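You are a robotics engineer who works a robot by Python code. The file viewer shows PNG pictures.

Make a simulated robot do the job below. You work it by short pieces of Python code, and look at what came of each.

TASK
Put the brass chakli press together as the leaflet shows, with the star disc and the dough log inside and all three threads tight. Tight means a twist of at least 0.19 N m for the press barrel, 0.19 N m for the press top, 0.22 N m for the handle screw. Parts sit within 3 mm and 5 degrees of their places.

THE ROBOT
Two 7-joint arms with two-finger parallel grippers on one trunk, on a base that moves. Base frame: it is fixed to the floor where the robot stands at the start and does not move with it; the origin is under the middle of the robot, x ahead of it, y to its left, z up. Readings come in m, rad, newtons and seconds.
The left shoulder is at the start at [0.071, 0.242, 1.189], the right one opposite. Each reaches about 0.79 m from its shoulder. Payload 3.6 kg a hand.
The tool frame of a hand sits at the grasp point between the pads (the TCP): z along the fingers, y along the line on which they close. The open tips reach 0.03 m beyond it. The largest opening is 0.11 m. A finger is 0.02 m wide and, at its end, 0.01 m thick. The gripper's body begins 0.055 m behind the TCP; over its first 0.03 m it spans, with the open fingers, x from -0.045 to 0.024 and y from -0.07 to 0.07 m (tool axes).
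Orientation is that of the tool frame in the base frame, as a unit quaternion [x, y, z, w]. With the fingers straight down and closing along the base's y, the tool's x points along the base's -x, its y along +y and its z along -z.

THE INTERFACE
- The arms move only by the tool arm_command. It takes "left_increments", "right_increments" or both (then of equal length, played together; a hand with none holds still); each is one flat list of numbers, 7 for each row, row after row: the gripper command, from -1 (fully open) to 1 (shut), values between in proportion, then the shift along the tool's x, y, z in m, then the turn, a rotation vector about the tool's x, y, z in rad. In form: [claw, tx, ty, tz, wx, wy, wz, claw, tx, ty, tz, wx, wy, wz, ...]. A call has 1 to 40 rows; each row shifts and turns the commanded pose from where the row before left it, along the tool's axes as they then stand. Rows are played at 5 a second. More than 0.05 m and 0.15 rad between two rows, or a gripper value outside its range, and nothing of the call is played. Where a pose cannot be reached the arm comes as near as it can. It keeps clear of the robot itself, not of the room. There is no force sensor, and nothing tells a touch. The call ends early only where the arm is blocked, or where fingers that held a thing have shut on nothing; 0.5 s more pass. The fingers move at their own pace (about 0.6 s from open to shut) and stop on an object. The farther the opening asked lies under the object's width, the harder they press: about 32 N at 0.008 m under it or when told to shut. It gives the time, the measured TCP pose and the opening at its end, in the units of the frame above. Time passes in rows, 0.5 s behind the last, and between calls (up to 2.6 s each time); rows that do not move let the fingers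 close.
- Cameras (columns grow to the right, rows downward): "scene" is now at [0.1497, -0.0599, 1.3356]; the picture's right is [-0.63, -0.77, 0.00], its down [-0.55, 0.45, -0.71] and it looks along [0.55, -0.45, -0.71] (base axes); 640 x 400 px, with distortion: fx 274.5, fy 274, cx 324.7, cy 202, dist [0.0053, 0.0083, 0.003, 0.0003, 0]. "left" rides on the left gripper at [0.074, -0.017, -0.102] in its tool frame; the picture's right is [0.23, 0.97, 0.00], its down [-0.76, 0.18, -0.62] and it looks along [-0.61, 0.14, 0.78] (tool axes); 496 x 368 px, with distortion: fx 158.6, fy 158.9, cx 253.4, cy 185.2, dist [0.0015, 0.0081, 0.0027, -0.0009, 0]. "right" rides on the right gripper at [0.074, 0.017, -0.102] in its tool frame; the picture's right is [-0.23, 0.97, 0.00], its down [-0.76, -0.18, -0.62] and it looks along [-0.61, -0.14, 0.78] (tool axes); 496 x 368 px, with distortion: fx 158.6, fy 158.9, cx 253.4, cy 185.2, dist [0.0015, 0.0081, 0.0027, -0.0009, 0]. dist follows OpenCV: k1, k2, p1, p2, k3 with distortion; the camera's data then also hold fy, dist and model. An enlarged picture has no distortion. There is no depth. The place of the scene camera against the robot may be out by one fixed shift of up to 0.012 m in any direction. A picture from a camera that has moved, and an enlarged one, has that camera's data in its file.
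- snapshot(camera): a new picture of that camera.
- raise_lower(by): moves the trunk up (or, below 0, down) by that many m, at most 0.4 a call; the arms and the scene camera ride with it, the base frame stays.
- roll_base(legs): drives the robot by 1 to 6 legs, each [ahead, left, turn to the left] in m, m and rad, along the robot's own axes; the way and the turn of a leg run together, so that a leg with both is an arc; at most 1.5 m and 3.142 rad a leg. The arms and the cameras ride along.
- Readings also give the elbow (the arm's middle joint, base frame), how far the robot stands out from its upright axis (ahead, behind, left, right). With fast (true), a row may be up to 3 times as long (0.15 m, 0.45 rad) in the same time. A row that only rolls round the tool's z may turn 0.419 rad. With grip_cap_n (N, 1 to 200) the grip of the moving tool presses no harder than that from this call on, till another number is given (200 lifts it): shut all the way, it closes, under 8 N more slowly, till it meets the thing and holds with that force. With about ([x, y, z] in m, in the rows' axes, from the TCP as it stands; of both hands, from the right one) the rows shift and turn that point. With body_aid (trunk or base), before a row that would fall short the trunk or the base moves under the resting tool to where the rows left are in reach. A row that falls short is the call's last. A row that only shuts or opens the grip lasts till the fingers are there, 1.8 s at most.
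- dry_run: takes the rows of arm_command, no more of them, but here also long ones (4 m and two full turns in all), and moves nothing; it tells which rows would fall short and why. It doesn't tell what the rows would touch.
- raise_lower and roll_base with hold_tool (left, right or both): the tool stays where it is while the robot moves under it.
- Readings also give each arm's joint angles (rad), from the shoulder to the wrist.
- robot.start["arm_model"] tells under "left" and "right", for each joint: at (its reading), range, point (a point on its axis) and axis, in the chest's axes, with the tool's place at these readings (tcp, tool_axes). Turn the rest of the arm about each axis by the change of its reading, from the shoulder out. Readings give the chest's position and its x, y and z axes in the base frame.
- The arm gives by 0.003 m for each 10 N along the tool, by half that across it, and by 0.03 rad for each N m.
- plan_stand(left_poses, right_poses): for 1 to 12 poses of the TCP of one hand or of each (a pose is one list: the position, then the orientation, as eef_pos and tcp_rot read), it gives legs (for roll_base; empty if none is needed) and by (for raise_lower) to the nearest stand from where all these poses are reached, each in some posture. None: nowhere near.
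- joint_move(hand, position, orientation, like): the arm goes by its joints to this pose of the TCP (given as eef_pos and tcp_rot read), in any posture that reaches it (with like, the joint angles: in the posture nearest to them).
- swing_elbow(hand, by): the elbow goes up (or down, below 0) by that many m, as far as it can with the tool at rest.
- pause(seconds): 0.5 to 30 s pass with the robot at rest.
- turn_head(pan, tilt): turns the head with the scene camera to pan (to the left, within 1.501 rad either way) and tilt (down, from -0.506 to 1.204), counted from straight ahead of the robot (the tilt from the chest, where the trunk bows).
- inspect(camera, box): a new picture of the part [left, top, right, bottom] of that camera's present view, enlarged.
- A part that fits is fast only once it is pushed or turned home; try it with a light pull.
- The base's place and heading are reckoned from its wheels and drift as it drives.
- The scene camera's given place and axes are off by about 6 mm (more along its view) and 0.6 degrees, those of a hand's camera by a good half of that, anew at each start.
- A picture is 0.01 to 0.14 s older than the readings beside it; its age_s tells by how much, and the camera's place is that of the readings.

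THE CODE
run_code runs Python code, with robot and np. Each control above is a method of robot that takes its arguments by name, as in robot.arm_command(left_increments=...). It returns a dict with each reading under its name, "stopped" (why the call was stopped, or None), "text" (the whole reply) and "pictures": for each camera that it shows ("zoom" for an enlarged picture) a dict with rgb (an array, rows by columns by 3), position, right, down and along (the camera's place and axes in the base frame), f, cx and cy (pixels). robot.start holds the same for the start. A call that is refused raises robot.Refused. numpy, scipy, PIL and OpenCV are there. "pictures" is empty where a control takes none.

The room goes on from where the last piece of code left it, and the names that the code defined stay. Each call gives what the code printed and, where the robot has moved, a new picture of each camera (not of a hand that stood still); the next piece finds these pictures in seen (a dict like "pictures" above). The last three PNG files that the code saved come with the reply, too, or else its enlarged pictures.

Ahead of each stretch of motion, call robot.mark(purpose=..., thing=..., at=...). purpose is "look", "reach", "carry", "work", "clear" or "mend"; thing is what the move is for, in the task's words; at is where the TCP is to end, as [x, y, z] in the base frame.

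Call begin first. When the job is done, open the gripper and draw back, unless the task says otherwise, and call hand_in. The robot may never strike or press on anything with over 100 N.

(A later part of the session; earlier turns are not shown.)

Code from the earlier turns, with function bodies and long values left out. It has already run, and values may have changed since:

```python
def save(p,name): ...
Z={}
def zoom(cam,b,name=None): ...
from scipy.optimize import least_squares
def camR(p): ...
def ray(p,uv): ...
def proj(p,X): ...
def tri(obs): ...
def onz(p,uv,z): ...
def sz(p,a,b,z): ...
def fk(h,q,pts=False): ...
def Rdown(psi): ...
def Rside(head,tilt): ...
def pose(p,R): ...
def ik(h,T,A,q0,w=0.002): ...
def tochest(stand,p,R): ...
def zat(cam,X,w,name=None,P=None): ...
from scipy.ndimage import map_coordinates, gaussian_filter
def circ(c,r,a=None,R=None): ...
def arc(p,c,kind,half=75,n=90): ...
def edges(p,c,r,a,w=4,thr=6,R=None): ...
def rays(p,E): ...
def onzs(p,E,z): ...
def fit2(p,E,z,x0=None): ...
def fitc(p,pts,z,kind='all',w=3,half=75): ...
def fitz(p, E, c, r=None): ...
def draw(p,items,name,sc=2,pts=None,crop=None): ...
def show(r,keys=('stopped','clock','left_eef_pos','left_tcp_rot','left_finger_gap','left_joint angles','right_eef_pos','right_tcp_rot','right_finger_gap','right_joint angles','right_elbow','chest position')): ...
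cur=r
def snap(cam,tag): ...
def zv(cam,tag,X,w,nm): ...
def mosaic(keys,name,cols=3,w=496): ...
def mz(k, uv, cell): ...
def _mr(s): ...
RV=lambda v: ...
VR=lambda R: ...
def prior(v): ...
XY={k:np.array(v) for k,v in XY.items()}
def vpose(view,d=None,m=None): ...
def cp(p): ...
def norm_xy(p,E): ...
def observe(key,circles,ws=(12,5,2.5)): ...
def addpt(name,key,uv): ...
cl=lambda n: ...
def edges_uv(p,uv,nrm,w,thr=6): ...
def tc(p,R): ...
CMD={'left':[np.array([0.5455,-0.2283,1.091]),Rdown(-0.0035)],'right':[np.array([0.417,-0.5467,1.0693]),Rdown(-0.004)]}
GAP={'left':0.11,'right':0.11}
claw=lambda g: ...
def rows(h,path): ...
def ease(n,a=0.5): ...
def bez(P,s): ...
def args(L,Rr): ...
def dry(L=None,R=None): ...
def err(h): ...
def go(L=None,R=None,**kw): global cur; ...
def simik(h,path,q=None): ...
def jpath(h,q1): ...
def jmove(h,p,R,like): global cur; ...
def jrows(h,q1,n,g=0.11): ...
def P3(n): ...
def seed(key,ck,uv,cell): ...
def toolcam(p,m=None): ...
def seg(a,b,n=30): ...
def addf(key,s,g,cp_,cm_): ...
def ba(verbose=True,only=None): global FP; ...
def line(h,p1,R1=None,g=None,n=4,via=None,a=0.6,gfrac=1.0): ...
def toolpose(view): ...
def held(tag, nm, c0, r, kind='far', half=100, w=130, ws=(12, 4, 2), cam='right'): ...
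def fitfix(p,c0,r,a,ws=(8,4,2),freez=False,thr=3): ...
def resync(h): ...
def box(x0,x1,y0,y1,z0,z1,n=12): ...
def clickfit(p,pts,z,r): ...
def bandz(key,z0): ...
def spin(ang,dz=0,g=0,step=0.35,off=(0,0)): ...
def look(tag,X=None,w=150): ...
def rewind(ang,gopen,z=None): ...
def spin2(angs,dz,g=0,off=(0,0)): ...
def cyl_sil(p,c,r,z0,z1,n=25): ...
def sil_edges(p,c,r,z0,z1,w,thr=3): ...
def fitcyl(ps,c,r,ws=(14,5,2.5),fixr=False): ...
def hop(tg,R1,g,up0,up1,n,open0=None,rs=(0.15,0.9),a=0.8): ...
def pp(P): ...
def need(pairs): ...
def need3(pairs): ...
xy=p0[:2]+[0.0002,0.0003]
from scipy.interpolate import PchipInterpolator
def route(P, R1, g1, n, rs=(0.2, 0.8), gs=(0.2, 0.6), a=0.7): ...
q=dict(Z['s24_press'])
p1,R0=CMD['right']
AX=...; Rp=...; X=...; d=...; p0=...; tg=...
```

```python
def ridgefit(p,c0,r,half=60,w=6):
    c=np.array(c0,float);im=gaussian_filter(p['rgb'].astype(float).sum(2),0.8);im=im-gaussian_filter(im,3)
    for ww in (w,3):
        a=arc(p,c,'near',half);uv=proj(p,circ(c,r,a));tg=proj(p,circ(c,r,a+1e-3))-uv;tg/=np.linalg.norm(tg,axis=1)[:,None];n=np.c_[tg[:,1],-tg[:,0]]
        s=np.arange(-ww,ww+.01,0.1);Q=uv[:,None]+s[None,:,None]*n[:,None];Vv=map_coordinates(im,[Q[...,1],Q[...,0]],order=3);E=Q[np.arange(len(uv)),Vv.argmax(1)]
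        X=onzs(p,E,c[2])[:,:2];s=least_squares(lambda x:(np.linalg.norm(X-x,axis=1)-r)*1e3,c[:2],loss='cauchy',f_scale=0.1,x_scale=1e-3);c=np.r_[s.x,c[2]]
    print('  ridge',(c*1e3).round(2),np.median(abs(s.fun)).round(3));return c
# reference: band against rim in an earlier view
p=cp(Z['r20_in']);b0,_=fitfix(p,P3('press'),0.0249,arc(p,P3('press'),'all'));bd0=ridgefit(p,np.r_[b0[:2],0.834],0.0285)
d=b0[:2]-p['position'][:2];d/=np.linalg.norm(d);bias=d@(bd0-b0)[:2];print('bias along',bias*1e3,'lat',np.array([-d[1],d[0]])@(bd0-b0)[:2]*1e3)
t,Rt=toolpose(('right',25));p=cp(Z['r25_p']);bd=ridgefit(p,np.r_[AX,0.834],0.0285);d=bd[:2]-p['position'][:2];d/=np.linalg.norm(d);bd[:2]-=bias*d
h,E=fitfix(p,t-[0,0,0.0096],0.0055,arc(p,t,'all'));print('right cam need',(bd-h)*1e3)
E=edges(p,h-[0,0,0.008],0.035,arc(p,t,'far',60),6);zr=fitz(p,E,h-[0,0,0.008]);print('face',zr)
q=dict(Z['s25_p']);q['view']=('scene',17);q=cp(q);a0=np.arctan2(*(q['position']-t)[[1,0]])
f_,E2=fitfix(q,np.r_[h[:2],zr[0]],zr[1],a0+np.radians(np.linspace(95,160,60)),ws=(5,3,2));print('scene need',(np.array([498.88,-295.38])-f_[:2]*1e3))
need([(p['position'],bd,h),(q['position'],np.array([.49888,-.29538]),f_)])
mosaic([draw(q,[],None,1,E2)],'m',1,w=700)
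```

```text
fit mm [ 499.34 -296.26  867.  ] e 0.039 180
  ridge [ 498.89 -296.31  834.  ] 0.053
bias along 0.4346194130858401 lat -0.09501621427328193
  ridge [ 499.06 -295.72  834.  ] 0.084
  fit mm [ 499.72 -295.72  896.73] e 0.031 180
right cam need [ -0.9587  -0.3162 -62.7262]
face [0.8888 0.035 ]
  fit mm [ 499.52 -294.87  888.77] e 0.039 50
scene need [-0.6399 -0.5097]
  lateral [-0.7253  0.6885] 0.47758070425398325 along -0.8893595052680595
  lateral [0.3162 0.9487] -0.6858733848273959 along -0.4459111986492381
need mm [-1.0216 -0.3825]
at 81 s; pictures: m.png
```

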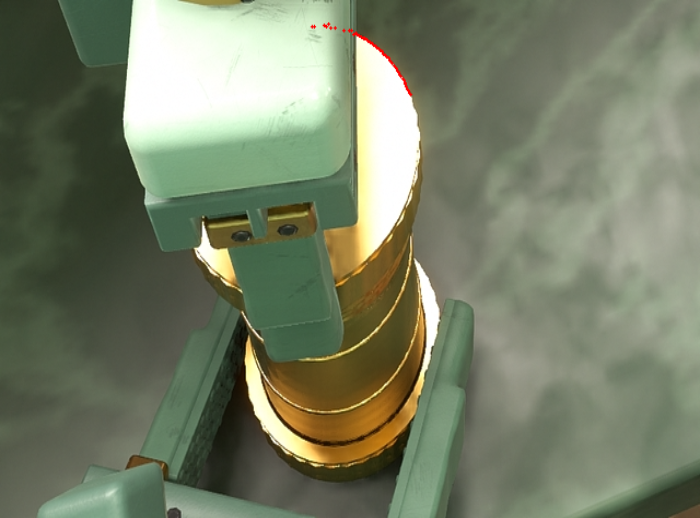

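```python
p0,R0=CMD['right'];sh=np.array([-0.0008,-0.0005,0])
robot.mark(purpose='carry',thing='press top',at=[float(v) for v in p0+sh-[0,0,0.0095]])
go(R=[(p0+sh-[0,0,dz],R0,0) for dz in (0.002,0.004,0.006,0.008,0.0095)])
if cur['stopped']: resync('right')
def look2(tag,X=None,wr=130,ws=120):
    X=np.r_[AX,0.865] if X is None else X
    for h in ['left','right','scene']: snap(h,tag)
    zv('right',tag,X,wr,'p');zv('scene',tag,X,ws,'p');p=zoom('left',[170,0,430,193]);p['view']=('left',tag);Z[f'l{tag}_p']=p
    mosaic([f'{c}{tag}_p' for c in 'rsl'],'m',3,w=640);t,Rt=toolpose(('right',tag));print('tool',t*1e3,'yaw lag mrad',VR(Rt@CMD['right'][1].T)[2]*1e3);return t
t=look2(26)
```

```text
t 82.6 stopped None chest [0.1901, -0.1605, 1.1908]
  left [0.4878, -0.2828, 0.7823] err mm,mrad [ 0.3  0.8 -1.2] [ 0.2  2.2 -0.5] gap 0.0646 q [0.74, 0.253, -1.749, 1.7, -0.482, -0.894, -1.41]
  right [0.4978, -0.2955, 0.8975] err mm,mrad [-0.5  0.4  0.5] [ 2.6  3.7 -2.9] gap 0.0698 q [1.957, 0.536, -2.215, 2.204, -2.044, 1.211, -2.838]
tool [ 497.9967 -296.1485  896.7809] yaw lag mrad -1.7506565068243867
at 83 s; pictures: scene, right, m.png
```

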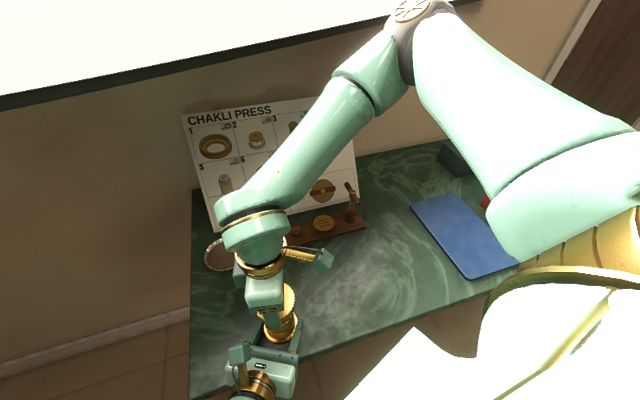

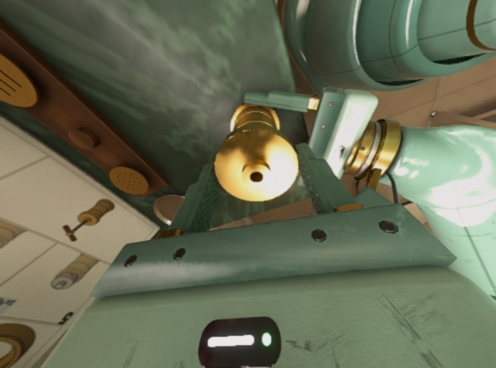

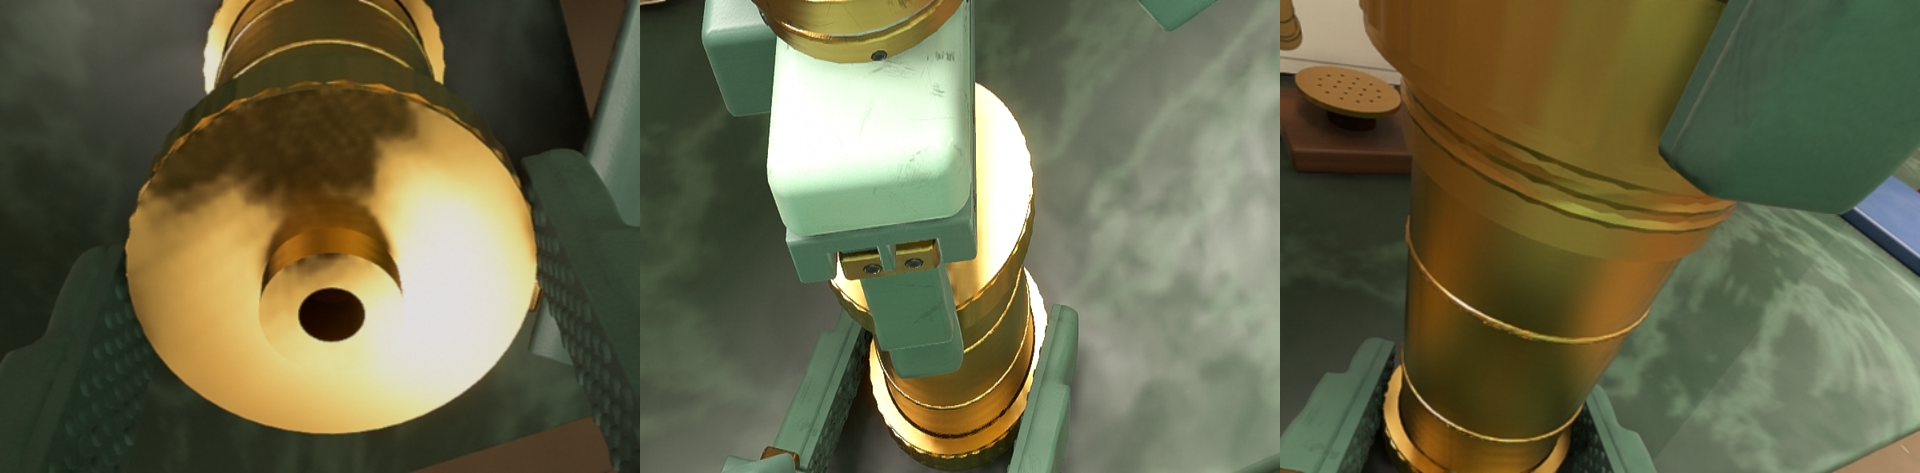

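```python
p0,R0=CMD['right']
go(R=[(p0-[0,0,dz],R0,0) for dz in (0.0015,0.003)])
if cur['stopped']: resync('right')
t=look2(27)
```

```text
t 83.3 stopped None chest [0.19, -0.1606, 1.1909]
  left [0.4878, -0.2827, 0.7823] err mm,mrad [ 0.3  0.9 -1.2] [ 0.2  2.2 -0.5] gap 0.0646 q [0.74, 0.253, -1.749, 1.7, -0.482, -0.894, -1.408]
  right [0.4975, -0.2965, 0.8965] err mm,mrad [-0.8 -0.6  2.5] [-1.   1.8 -2.9] gap 0.0697 q [1.953, 0.534, -2.217, 2.204, -2.049, 1.211, -2.833]
tool [ 497.8226 -296.4669  895.2334] yaw lag mrad -2.593234312657638
at 83 s; pictures: scene, m.png
```

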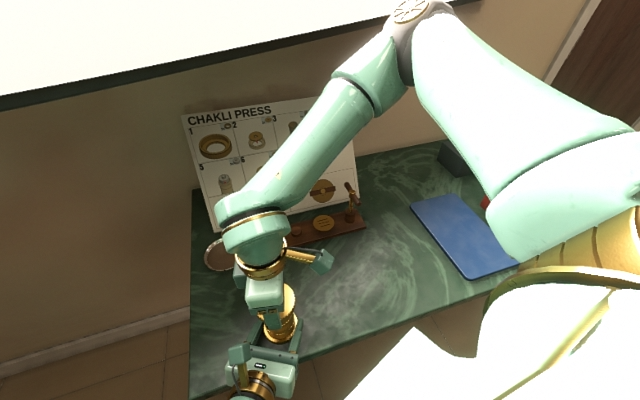

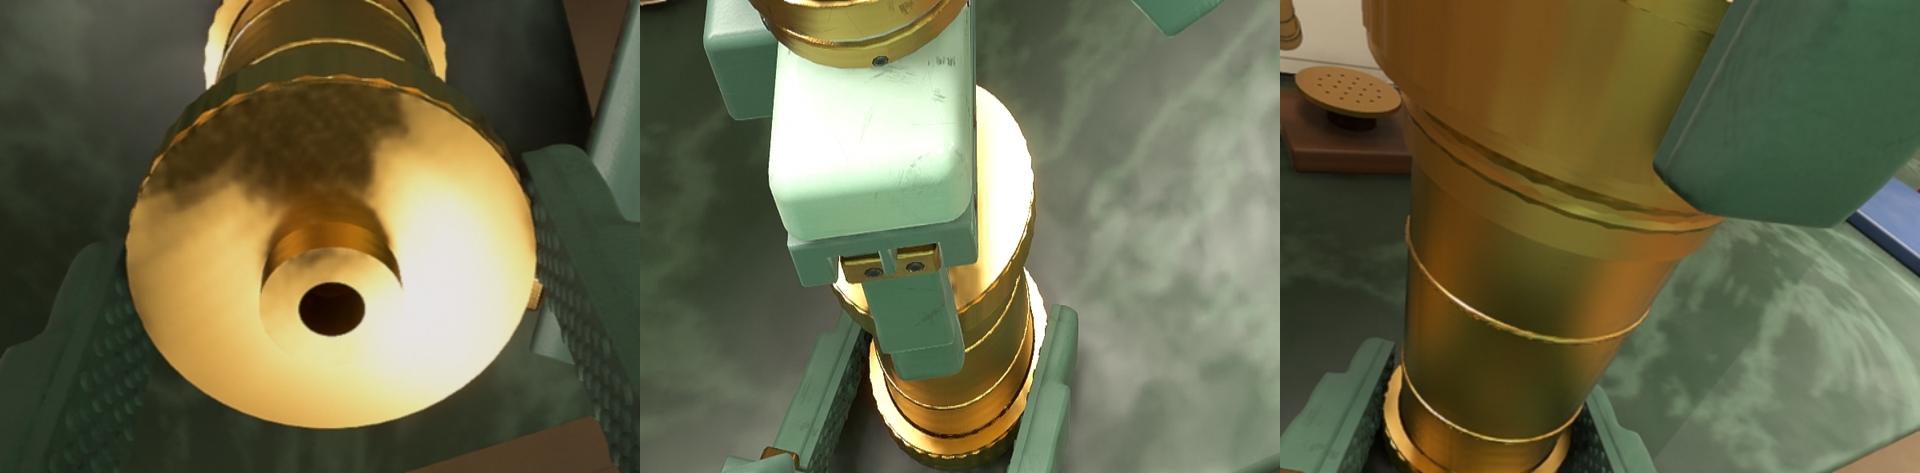

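```python
AX=np.array([0.4988,-0.2956])
robot.mark(purpose='work',thing='press top',at=[float(AX[0]),float(AX[1]),0.889])
Rp=spin2([0.2,0.3]+[0.385]*15,-0.0018,off=(-0.0005,0))
if 'every row' in dry(R=Rp):
    go(R=Rp,grip_cap_n=13)
    if cur['stopped']: resync('right')
t=look2(28)
def topz(tag,z0):
    q=dict(Z[f'l{tag}_p']);q['view']=('left',26);q=cp(q);bd=ridgefit(q,np.r_[AX,0.834],0.0285,w=10)
    a0=np.arctan2(*(q['position']-bd)[[1,0]]);an=a0+np.radians(np.linspace(-58,-25,40))
    im=gaussian_filter(q['rgb'].astype(float),(0.8,0.8,0));zs=np.arange(z0-0.002,z0+0.002,0.00005);Vv=[]
    for z in zs:
        uv=proj(q,circ([bd[0],bd[1],z],0.0353,an));Vv.append([map_coordinates(im[...,k],[uv[:,1],uv[:,0]],order=1) for k in range(3)])
    g=np.linalg.norm(np.gradient(np.array(Vv),axis=0),axis=1).mean(1);return zs[gaussian_filter(g,2).argmax()]
print(topz(26,0.863),topz(27,0.862),topz(28,0.8595))
```

```text
right_increments 17 max step 0.0 0.385
every row is in reach
t 87.3 stopped None chest [0.19, -0.1605, 1.191]
  left [0.4878, -0.2826, 0.7823] err mm,mrad [ 0.3  1.  -1.2] [-0.3  3.7  1.7] gap 0.0646 q [0.74, 0.253, -1.749, 1.698, -0.485, -0.892, -1.407]
  right [0.4991, -0.2948, 0.894] err mm,mrad [0.8 1.1 1.8] [-2.7  0.8 -4.9] gap 0.0696 q [1.14, 0.674, -1.325, 2.201, -2.747, 2.14, 2.831]
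tool [ 498.706  -295.7345  893.0646] yaw lag mrad -3.077966030025541
  ridge [ 499.66 -295.81  834.  ] 0.053
  ridge [ 499.62 -295.74  834.  ] 0.058
  ridge [ 499.64 -295.83  834.  ] 0.057
0.8630999999999998 0.8616999999999998 0.8591999999999999
at 87 s; pictures: scene, m.png
```

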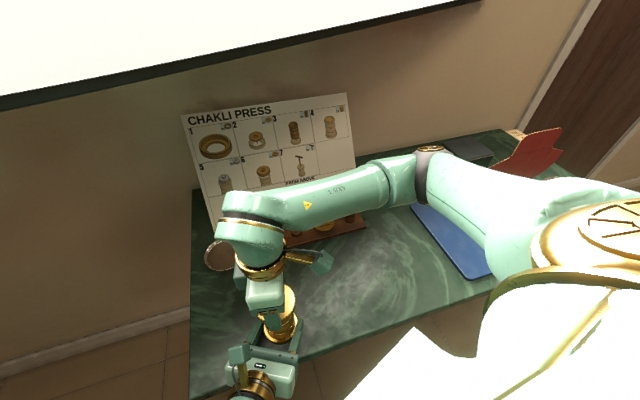

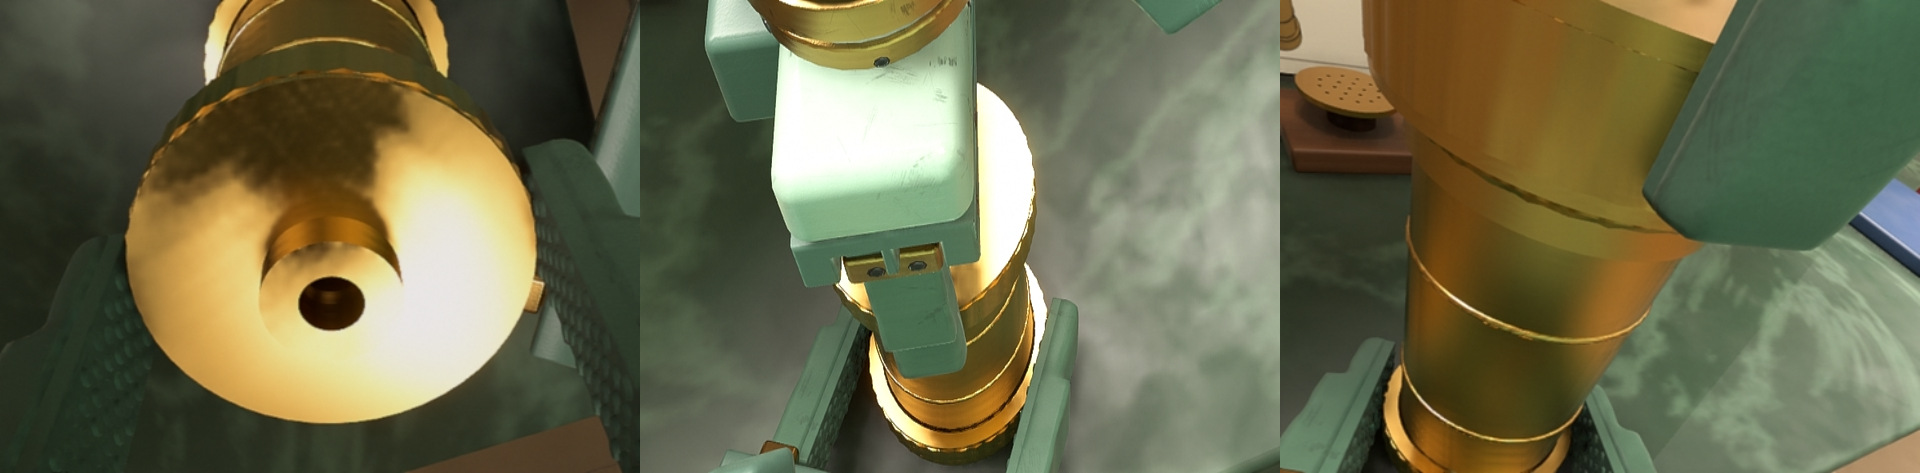

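```python
Rp=rewind(6.2,0.079,CMD['right'][0][2]+0.0008)
if 'every row' in dry(R=Rp):
    go(R=Rp)
    if not cur['stopped']:
        Rp=spin2([0.3]+[0.39]*14+[0.25,0.2],-0.0024)
        if 'every row' in dry(R=Rp): go(R=Rp)
if cur['stopped']: resync('right')
t=look2(29);print(topz(29,0.857))
```

```text
right_increments 17 max step 0.0 0.413
every row is in reach
t 91.8 stopped None chest [0.1899, -0.1615, 1.1912]
  left [0.4878, -0.2827, 0.7823] err mm,mrad [ 0.3  0.9 -1.2] [-0.3  3.7  1.7] gap 0.0646 q [0.738, 0.253, -1.749, 1.696, -0.485, -0.892, -1.407]
  right [0.4994, -0.2954, 0.892] err mm,mrad [ 0.6  0.2 -1. ] [-1.8  3.6 -0.4] gap 0.0698 q [2.03, 0.464, -2.318, 2.194, -1.977, 1.082, -2.702]
right_increments 17 max step 0.0 0.39
every row is in reach
t 95.6 stopped None chest [0.1902, -0.1616, 1.191]
  left [0.4879, -0.2826, 0.7823] err mm,mrad [ 0.4  1.  -1.2] [-1.9  1.4 -1. ] gap 0.0646 q [0.738, 0.253, -1.749, 1.698, -0.489, -0.89, -1.405]
  right [0.498, -0.2948, 0.8903] err mm,mrad [-0.8  0.8 -0.3] [-5.4  1.6 -3.8] gap 0.0698 q [1.133, 0.667, -1.323, 2.19, -2.754, 2.14, 2.838]
tool [ 498.8123 -295.357   890.2077] yaw lag mrad -3.855058820683916
  ridge [ 499.79 -296.06  834.  ] 0.052
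0.8566999999999998
at 96 s; pictures: scene, m.png
```

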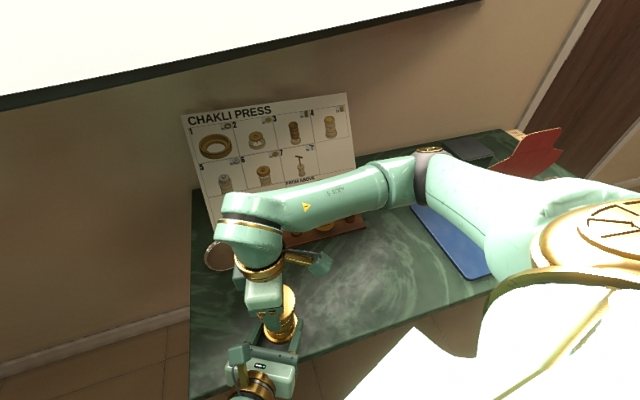

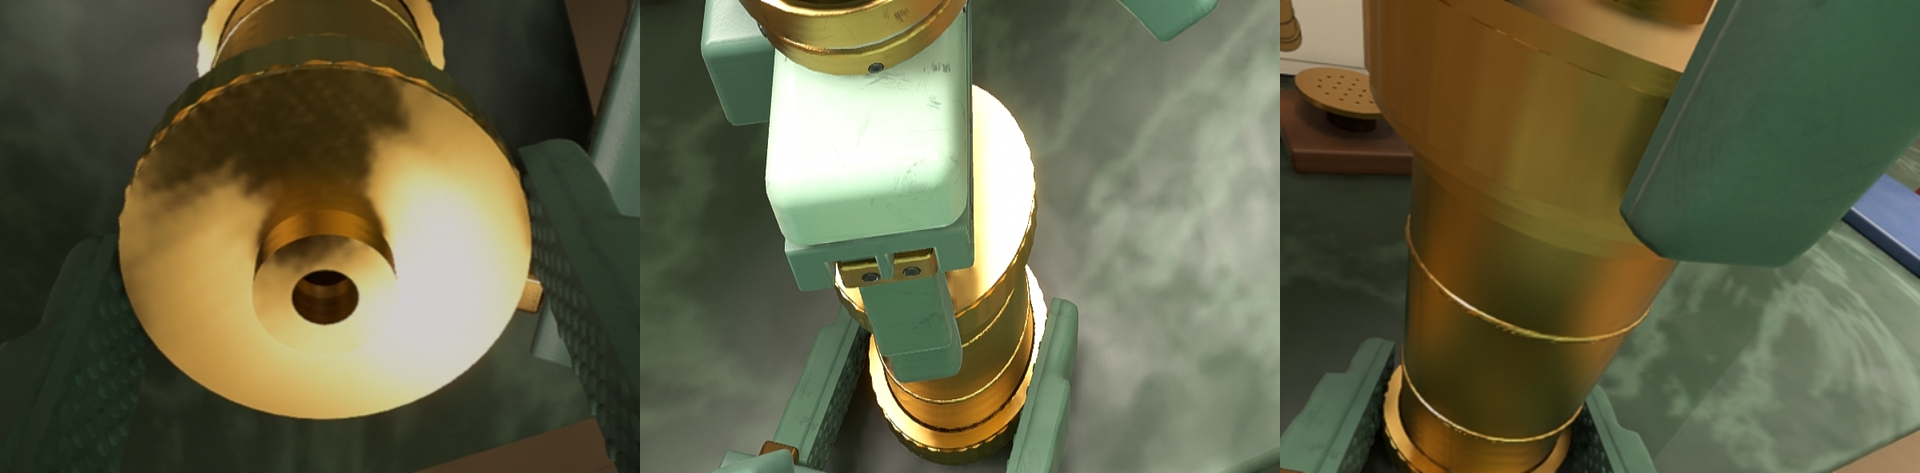

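```python
Rp=rewind(5.6,0.079,CMD['right'][0][2]+0.0003)
if 'every row' in dry(R=Rp):
    go(R=Rp)
    if not cur['stopped']:
        Rp=spin2([0.3]+[0.38]*6+[0.3,0.25]+[0.2]*6,-0.0016)
        if 'every row' in dry(R=Rp): go(R=Rp)
if cur['stopped']: resync('right')
t=look2(30);print(topz(30,0.8555))
```

```text
right_increments 16 max step 0.0 0.4
every row is in reach
t 99.9 stopped None chest [0.1902, -0.1616, 1.1909]
  left [0.4879, -0.2827, 0.7823] err mm,mrad [ 0.4  0.9 -1.2] [-0.6  2.   4.7] gap 0.0646 q [0.738, 0.253, -1.749, 1.698, -0.483, -0.894, -1.408]
  right [0.4977, -0.2951, 0.8898] err mm,mrad [-1.1  0.5 -1.1] [-0.9  5.9  4.4] gap 0.0693 q [1.97, 0.504, -2.258, 2.19, -2.026, 1.157, -2.133]
right_increments 15 max step 0.0 0.38
every row is in reach
t 103.6 stopped None chest [0.1908, -0.1611, 1.1918]
  left [0.488, -0.2826, 0.7823] err mm,mrad [ 0.5  1.  -1.2] [-1.   4.5 -4.5] gap 0.0646 q [0.745, 0.257, -1.751, 1.703, -0.48, -0.887, -1.41]
  right [0.4977, -0.2953, 0.889] err mm,mrad [-1.1  0.3 -0.3] [-1.   2.7  8.7] gap 0.0685 q [1.358, 0.693, -1.571, 2.194, -2.525, 1.876, 1.768]
tool [ 498.3067 -295.5449  887.9283] yaw lag mrad 7.910194418158925
  ridge [ 499.61 -296.05  834.  ] 0.073
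0.8553499999999998
at 104 s; pictures: scene, right, m.png
```

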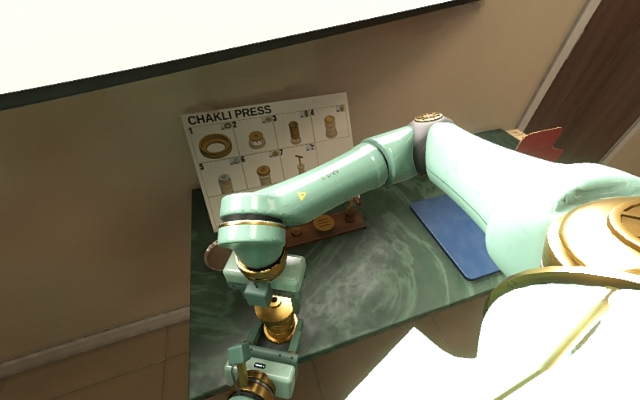

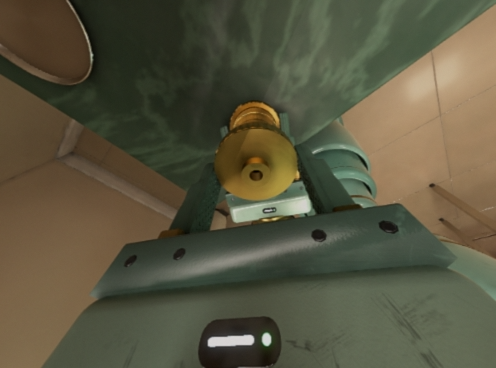

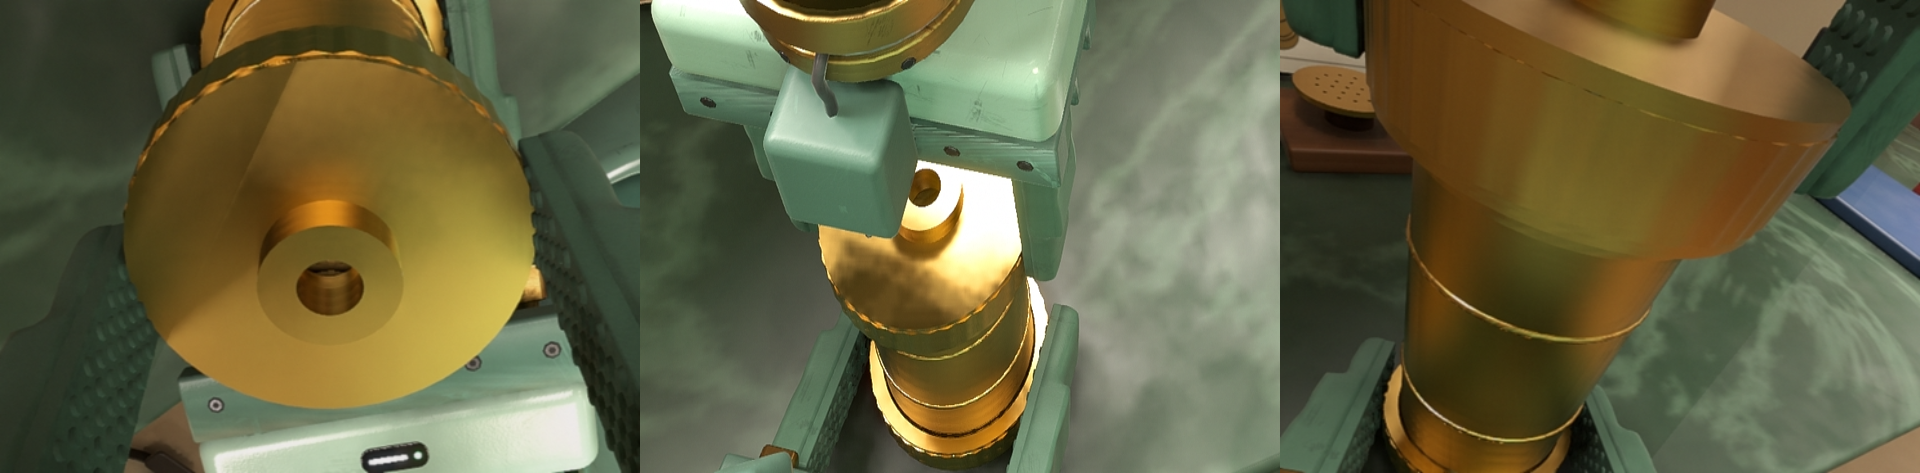

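```python
go(R=spin2([0.04,0.05,0.05],0),grip_cap_n=19)
if cur['stopped']: resync('right')
t=look2(31);print(topz(31,0.8555))
for n in ['s1','r1','l1']: pass
X=np.array([0.616,-0.595,0.85]);zv('scene',31,X,106,'handle');zv('right',31,X,130,'handle');zv('left',31,X-[0,0,.03],90,'handle')
mosaic(['s31_handle','r31_handle','l31_handle'],'m2',3,w=640)
```

```text
t 104.8 stopped None chest [0.191, -0.1611, 1.1918]
  left [0.4881, -0.2827, 0.7822] err mm,mrad [ 0.6  0.9 -1.3] [ -2.5   3.3 -18.7] gap 0.0646 q [0.754, 0.258, -1.756, 1.703, -0.483, -0.873, -1.41]
  right [0.4984, -0.2962, 0.8895] err mm,mrad [-0.4 -0.6  0.2] [ 1.7 -1.  12.8] gap 0.0694 q [1.332, 0.696, -1.545, 2.196, -2.546, 1.899, 1.883]
tool [ 498.4786 -297.1831  888.7226] yaw lag mrad 13.458165432847933
  ridge [ 499.58 -296.11  834.  ] 0.071
0.8554499999999998
at 105 s; pictures: scene, right, m.png, m2.png
```

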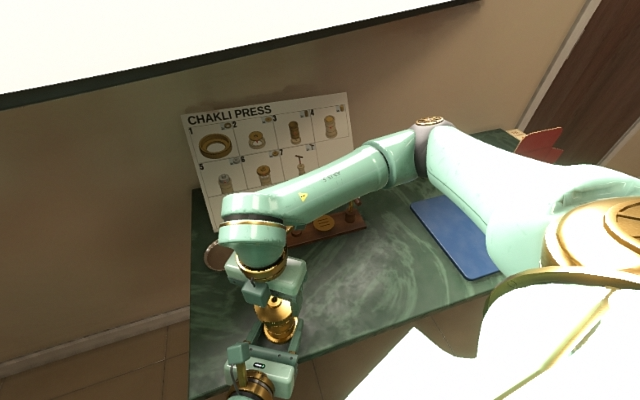

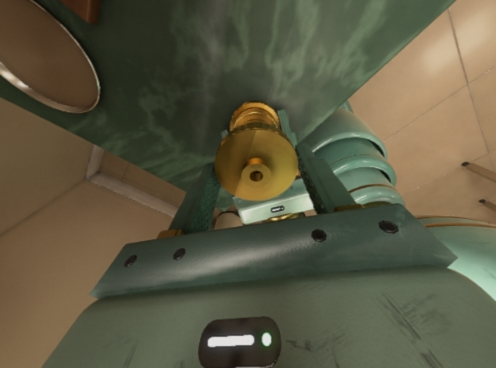

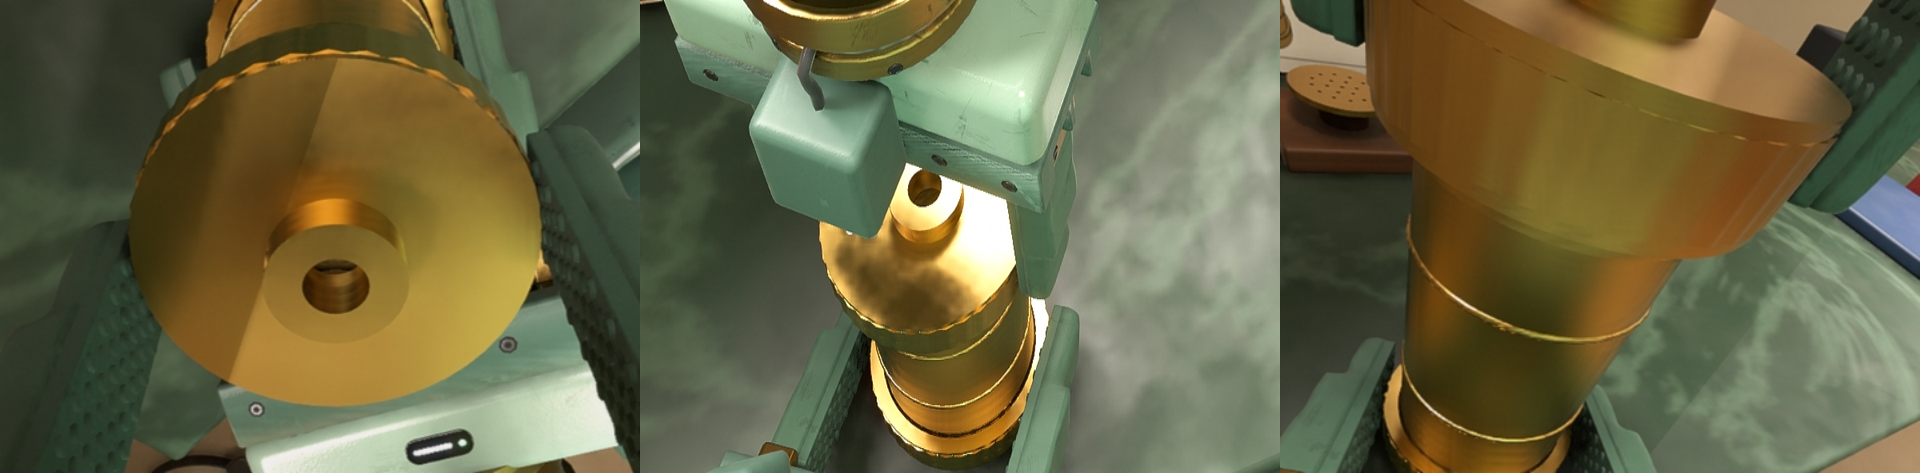

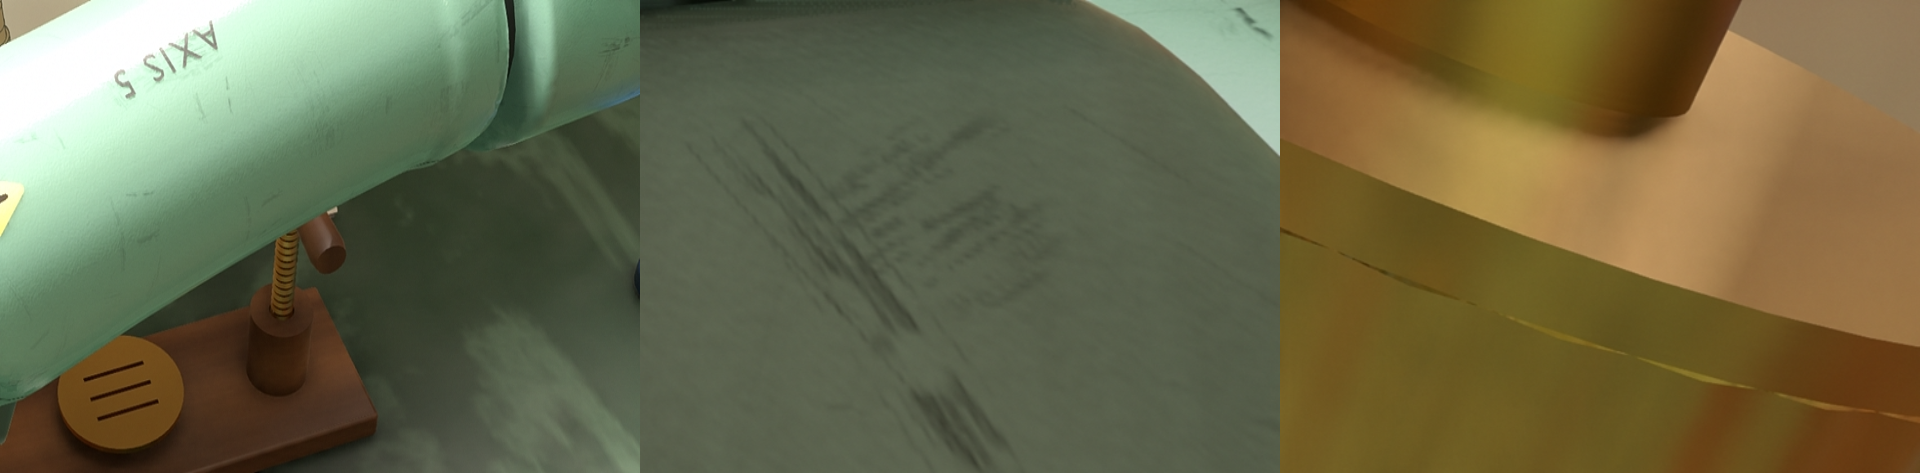

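```python
hp=[cp(Z[k_]) for k_ in ['s1_handle','r1_handle','l1_handle']];ks=['s1_handle','r1_handle','l1_handle']
T3=lambda uvs:tri([(p,mz(k_,[uv],6)[0]) for p,k_,uv in zip(hp,ks,uvs)])
hub,e=T3([(255,857),(241,974),(136,925)]);print('hub',hub,e)
ne,e=T3([(287,931),(255,891),(143,831)]);print('near end',ne,e)
c,r,Es=fitcyl([(hp[0],0.78,0.798),(hp[2],0.78,0.798),(cp(Z['l9_handle']),0.778,0.798)],hub,0.013,ws=(6,3,2));XY['handle']=c
bd=np.r_[c-ne[:2],0];BL=np.linalg.norm(bd);bd/=BL;print('bar heading',np.arctan2(bd[1],bd[0]),'half length',BL)
Rb=np.array([np.cross([0,0,1],bd),[0,0,1],bd]).T
def hmodel(c,zt=hub[2],zb=ne[2]):
    return [circ(np.r_[c,zt],0.0075),circ(np.r_[c,zt-0.02],0.008),circ(np.r_[c,zb]-BL*bd,0.006,R=Rb),circ(np.r_[c,zb]+BL*bd,0.006,R=Rb),circ(np.r_[c,0.803],0.013),circ(np.r_[c,0.772],0.013)]
mosaic([draw(p,[x[::3] for x in hmodel(c)]+cyl_sil(p,c,0.005,0.805,0.855),None,2) for p in hp+[cp(Z['l9_handle'])]],'m',2,w=950)
p=cp(Z['r31_p']);t,Rt=toolpose(('right',31));h,E=fitfix(p,np.r_[AX,0.8793],0.0055,arc(p,t,'far',120))
```

```text
hub [ 0.6153 -0.5954  0.8757] [0.0002, 0.0001, 0.0001]
near end [ 0.5782 -0.5811  0.8691] [0.0006, 0.0002, 0.0004]
cyl [ 615.7714 -595.4717] 13.59611081024867 0.11326284051546738
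bar heading -0.36473178447507315 half length 0.04016841282911659
  fit mm [ 498.48 -296.88  879.3 ] e 0.01 90
at 105 s; pictures: m.png
```

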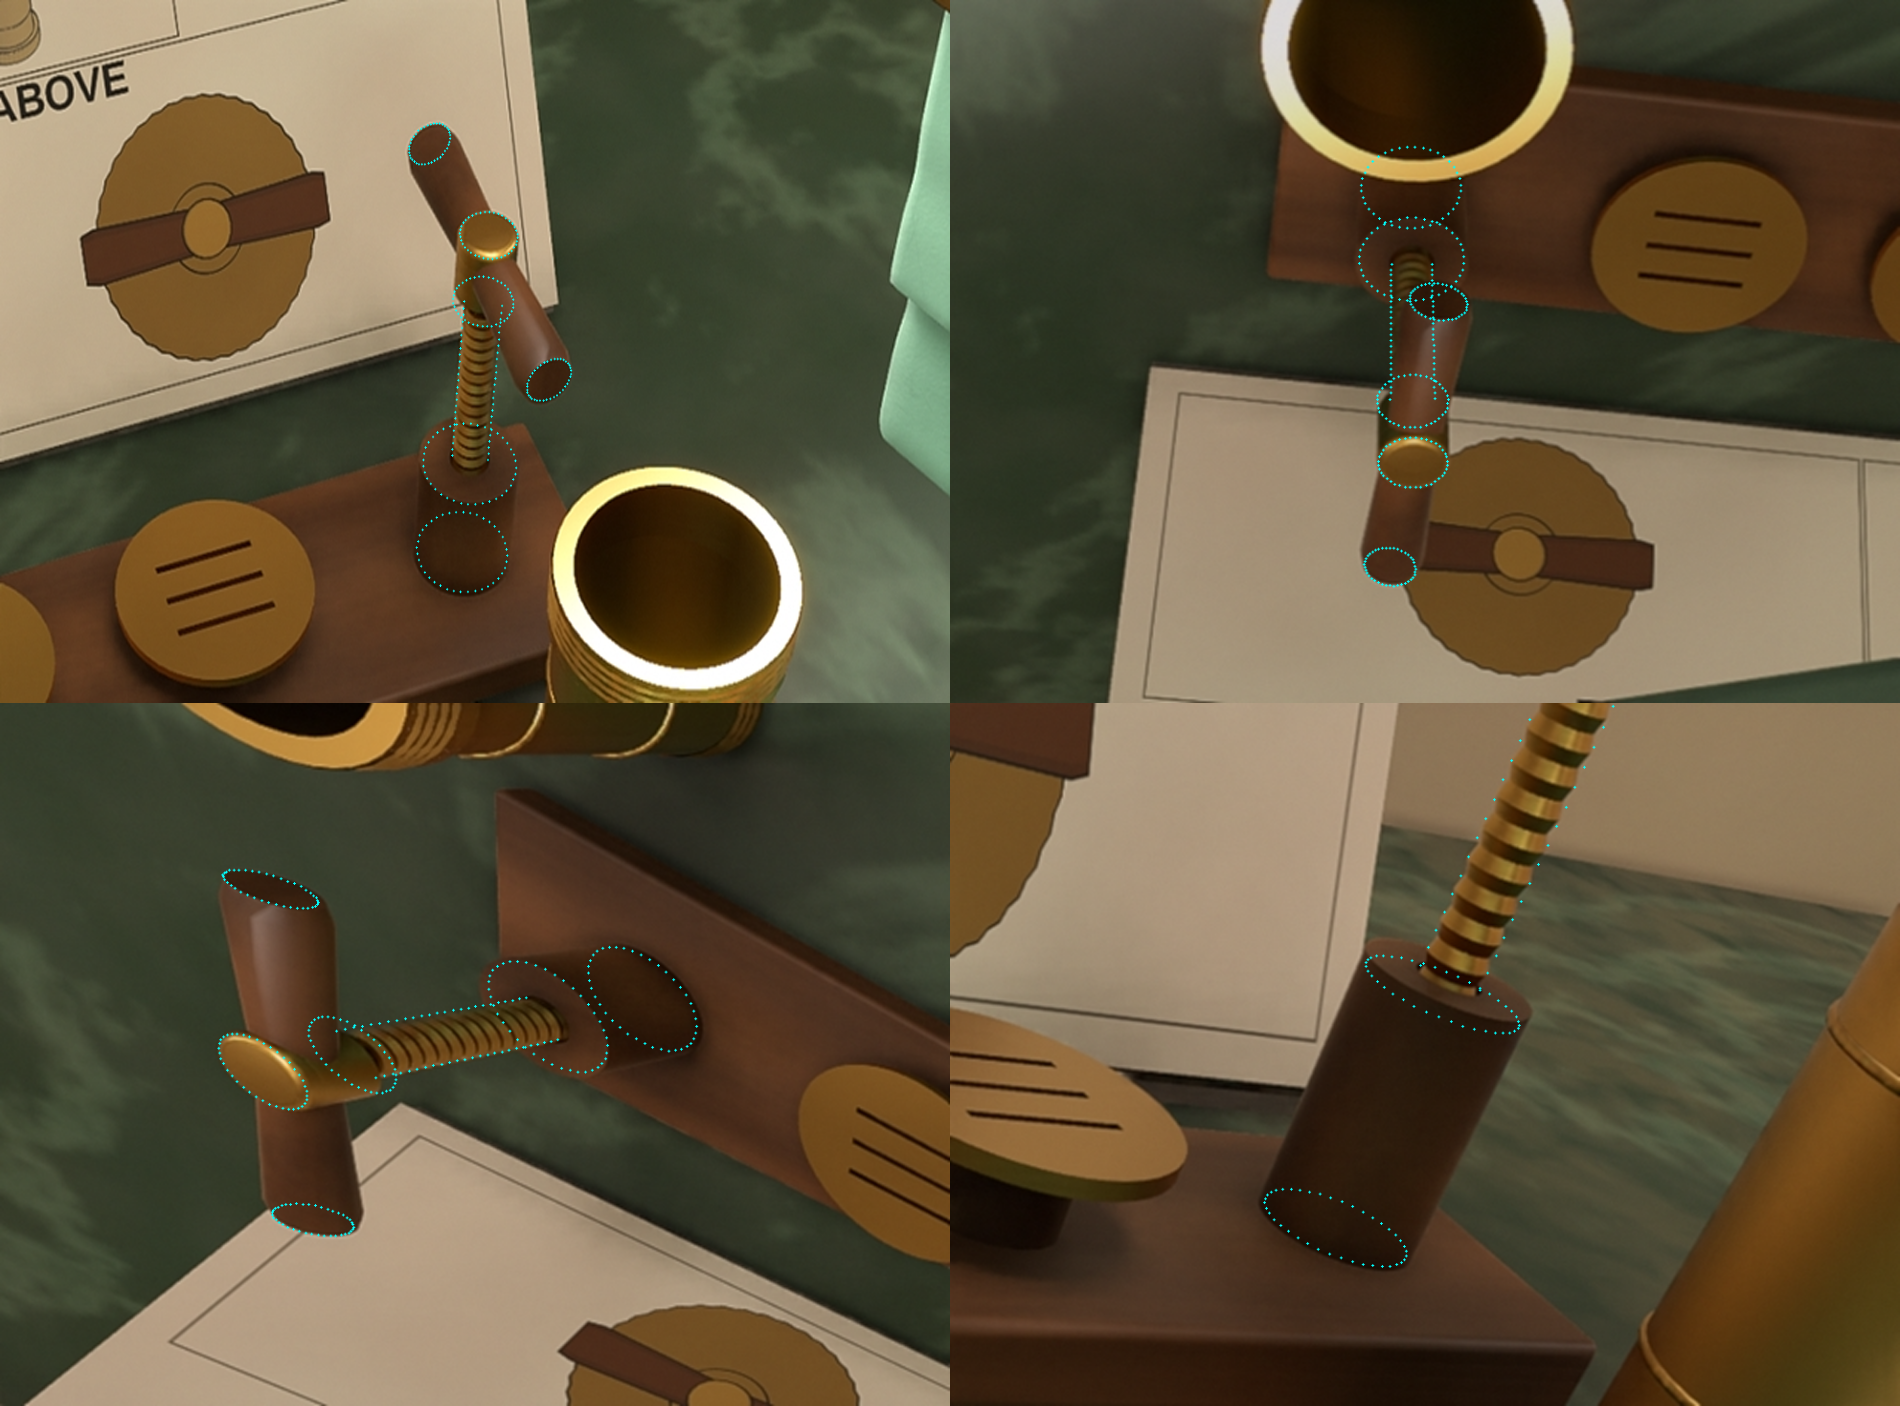

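```python
def psi_of(R): return np.arctan2(-R[1,0],-R[0,0])
def route2(P,dpsi,g1,n,rs=(0.2,0.8),gs=(0.2,0.6),a=0.7):
    R0=CMD['right'][1];Q=route(P,R0,g1,n,rs,gs,a);out=[]
    for i,(p,_,g) in enumerate(Q):
        u=float(np.clip(((i+1)/n-rs[0])/(rs[1]-rs[0]),0,1));u=0.6*u+0.4*(3*u*u-2*u**3);out.append((p,R0@RV([0,0,-dpsi*u]),g))
    return out
p0,R0=CMD['right'];dpsi=(-0.365-psi_of(R0))%(2*np.pi);print(dpsi)
XY['handle']=np.array([0.6155,-0.5954]);tg=np.r_[XY['handle'],0.8825];d=np.r_[XY['handle']-p0[:2],0];b=np.r_[p0[:2],0]
GAP['right']=0.08
Rp=[(p0,R0,0.08)]+route2([b+[0,0,0.91],b+0.12*d+[0,0,0.94],b+0.5*d+[0,0,0.955],b+0.88*d+[0,0,0.945],b+d+[0,0,0.913],tg],dpsi,0.036,18,rs=(0.08,0.8),gs=(0.3,0.8),a=0.8);pp(Rp)
if 'every row' in dry(R=Rp):
    robot.mark(purpose='reach',thing='handle screw',at=[float(v) for v in tg])
    go(R=Rp)
    if cur['stopped']: resync('right')
    for h in ['left','right','scene']: snap(h,32)
    X=np.r_[XY['handle'],0.86];zv('right',32,X,150,'h');zv('scene',32,X,106,'h');zv('scene',32,np.r_[AX,0.87],106,'press')
    mosaic([draw(cp(Z[k_]),[x[::3] for x in hmodel(XY['handle'])],None,2) for k_ in ['r32_h','s32_h']]+['s32_press'],'m',2,w=900)
```

```text
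3.7899999999999983
[[ 0.4988 -0.2956  0.8893  0.08  ]
 [ 0.4988 -0.2956  0.8972  0.08  ]
 [ 0.4988 -0.2956  0.9092  0.08  ]
 [ 0.5012 -0.3018  0.9224  0.08  ]
 [ 0.5085 -0.3206  0.9357  0.08  ]
 [ 0.5167 -0.3417  0.9426  0.08  ]
 [ 0.526  -0.3654  0.9476  0.08  ]
 [ 0.5365 -0.3925  0.9517  0.0759]
 [ 0.5478 -0.4215  0.9543  0.0692]
 [ 0.5591 -0.4504  0.955   0.0624]
 [ 0.5705 -0.4799  0.9541  0.0556]
 [ 0.5819 -0.509   0.9521  0.0489]
 [ 0.5923 -0.5357  0.949   0.0425]
 [ 0.6011 -0.5585  0.9452  0.0366]
 [ 0.6097 -0.5806  0.9344  0.036 ]
 [ 0.6151 -0.5944  0.918   0.036 ]
 [ 0.6155 -0.5954  0.9034  0.036 ]
 [ 0.6155 -0.5954  0.8906  0.036 ]
 [ 0.6155 -0.5954  0.8825  0.036 ]]
right_increments 19 max step 0.032 0.35
every row is in reach
Traceback (most recent call last):
  File "code67", line 14, in <module>
    go(R=Rp)
    ~~^^^^^^
  File "code16", line 34, in go
    r=robot.arm_command(**args(L,R),**kw);cur=r
Refused: row 4 steps farther than a row can; nothing moved
at 105 s; pictures: scene
```

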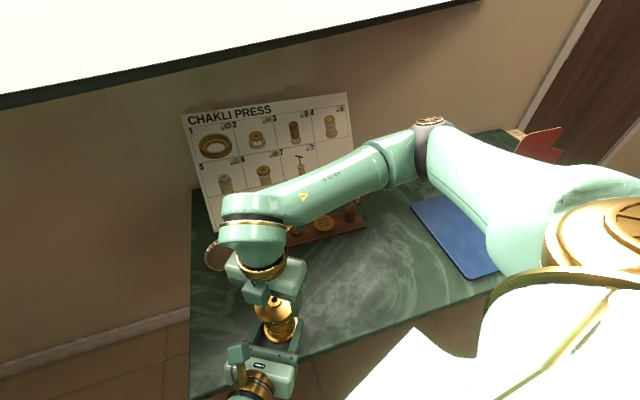

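```python
def route2(P,dpsi,g1,n,rs=(0.2,0.8),gs=(0.2,0.6),a=0.7):
    R0=CMD['right'][1];Q=route(P,R0,g1,n,rs,gs,a)
    return [(p,R0@RV([0,0,-dpsi*float(np.clip(((i+1)/n-rs[0])/(rs[1]-rs[0]),0,1))]),g) for i,(p,_,g) in enumerate(Q)]
GAP['right']=0.08
Rp=[(p0,R0,0.08)]+route2([b+[0,0,0.91],b+0.12*d+[0,0,0.935],b+0.5*d+[0,0,0.948],b+0.88*d+[0,0,0.94],b+d+[0,0,0.913]],dpsi,0.036,26,rs=(0,1),gs=(0.3,0.8),a=0.3)
Rp+=[(np.r_[tg[:2],z],Rp[-1][1],0.036) for z in (0.902,0.892,0.8855,0.8825)]
if 'every row' in dry(R=Rp):
    robot.mark(purpose='reach',thing='handle screw',at=[float(v) for v in tg])
    go(R=Rp)
    if cur['stopped']: resync('right')
    for h in ['left','right','scene']: snap(h,32)
    X=np.r_[XY['handle'],0.86];zv('right',32,X,150,'h');zv('scene',32,X,106,'h');zv('scene',32,np.r_[AX,0.87],106,'press')
    mosaic([draw(cp(Z[k_]),[x[::3] for x in hmodel(XY['handle'])],None,2) for k_ in ['r32_h','s32_h']]+['s32_press'],'m',2,w=900)
```

```text
right_increments 31 max step 0.016 0.146
every row is in reach
t 111.5 stopped None chest [0.1906, -0.161, 1.1906]
  left [0.4879, -0.2827, 0.7823] err mm,mrad [ 0.4  0.9 -1.2] [-1.8  4.4  0.7] gap 0.0646 q [0.742, 0.255, -1.747, 1.705, -0.476, -0.895, -1.412]
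  right [0.6138, -0.5972, 0.8826] err mm,mrad [-1.7 -1.8  0.1] [ 2.7  3.6 -3.1] gap 0.0361 q [1.791, 1.148, -2.042, 1.58, -1.93, 1.382, -2.752]
at 112 s; pictures: scene, right, m.png
```

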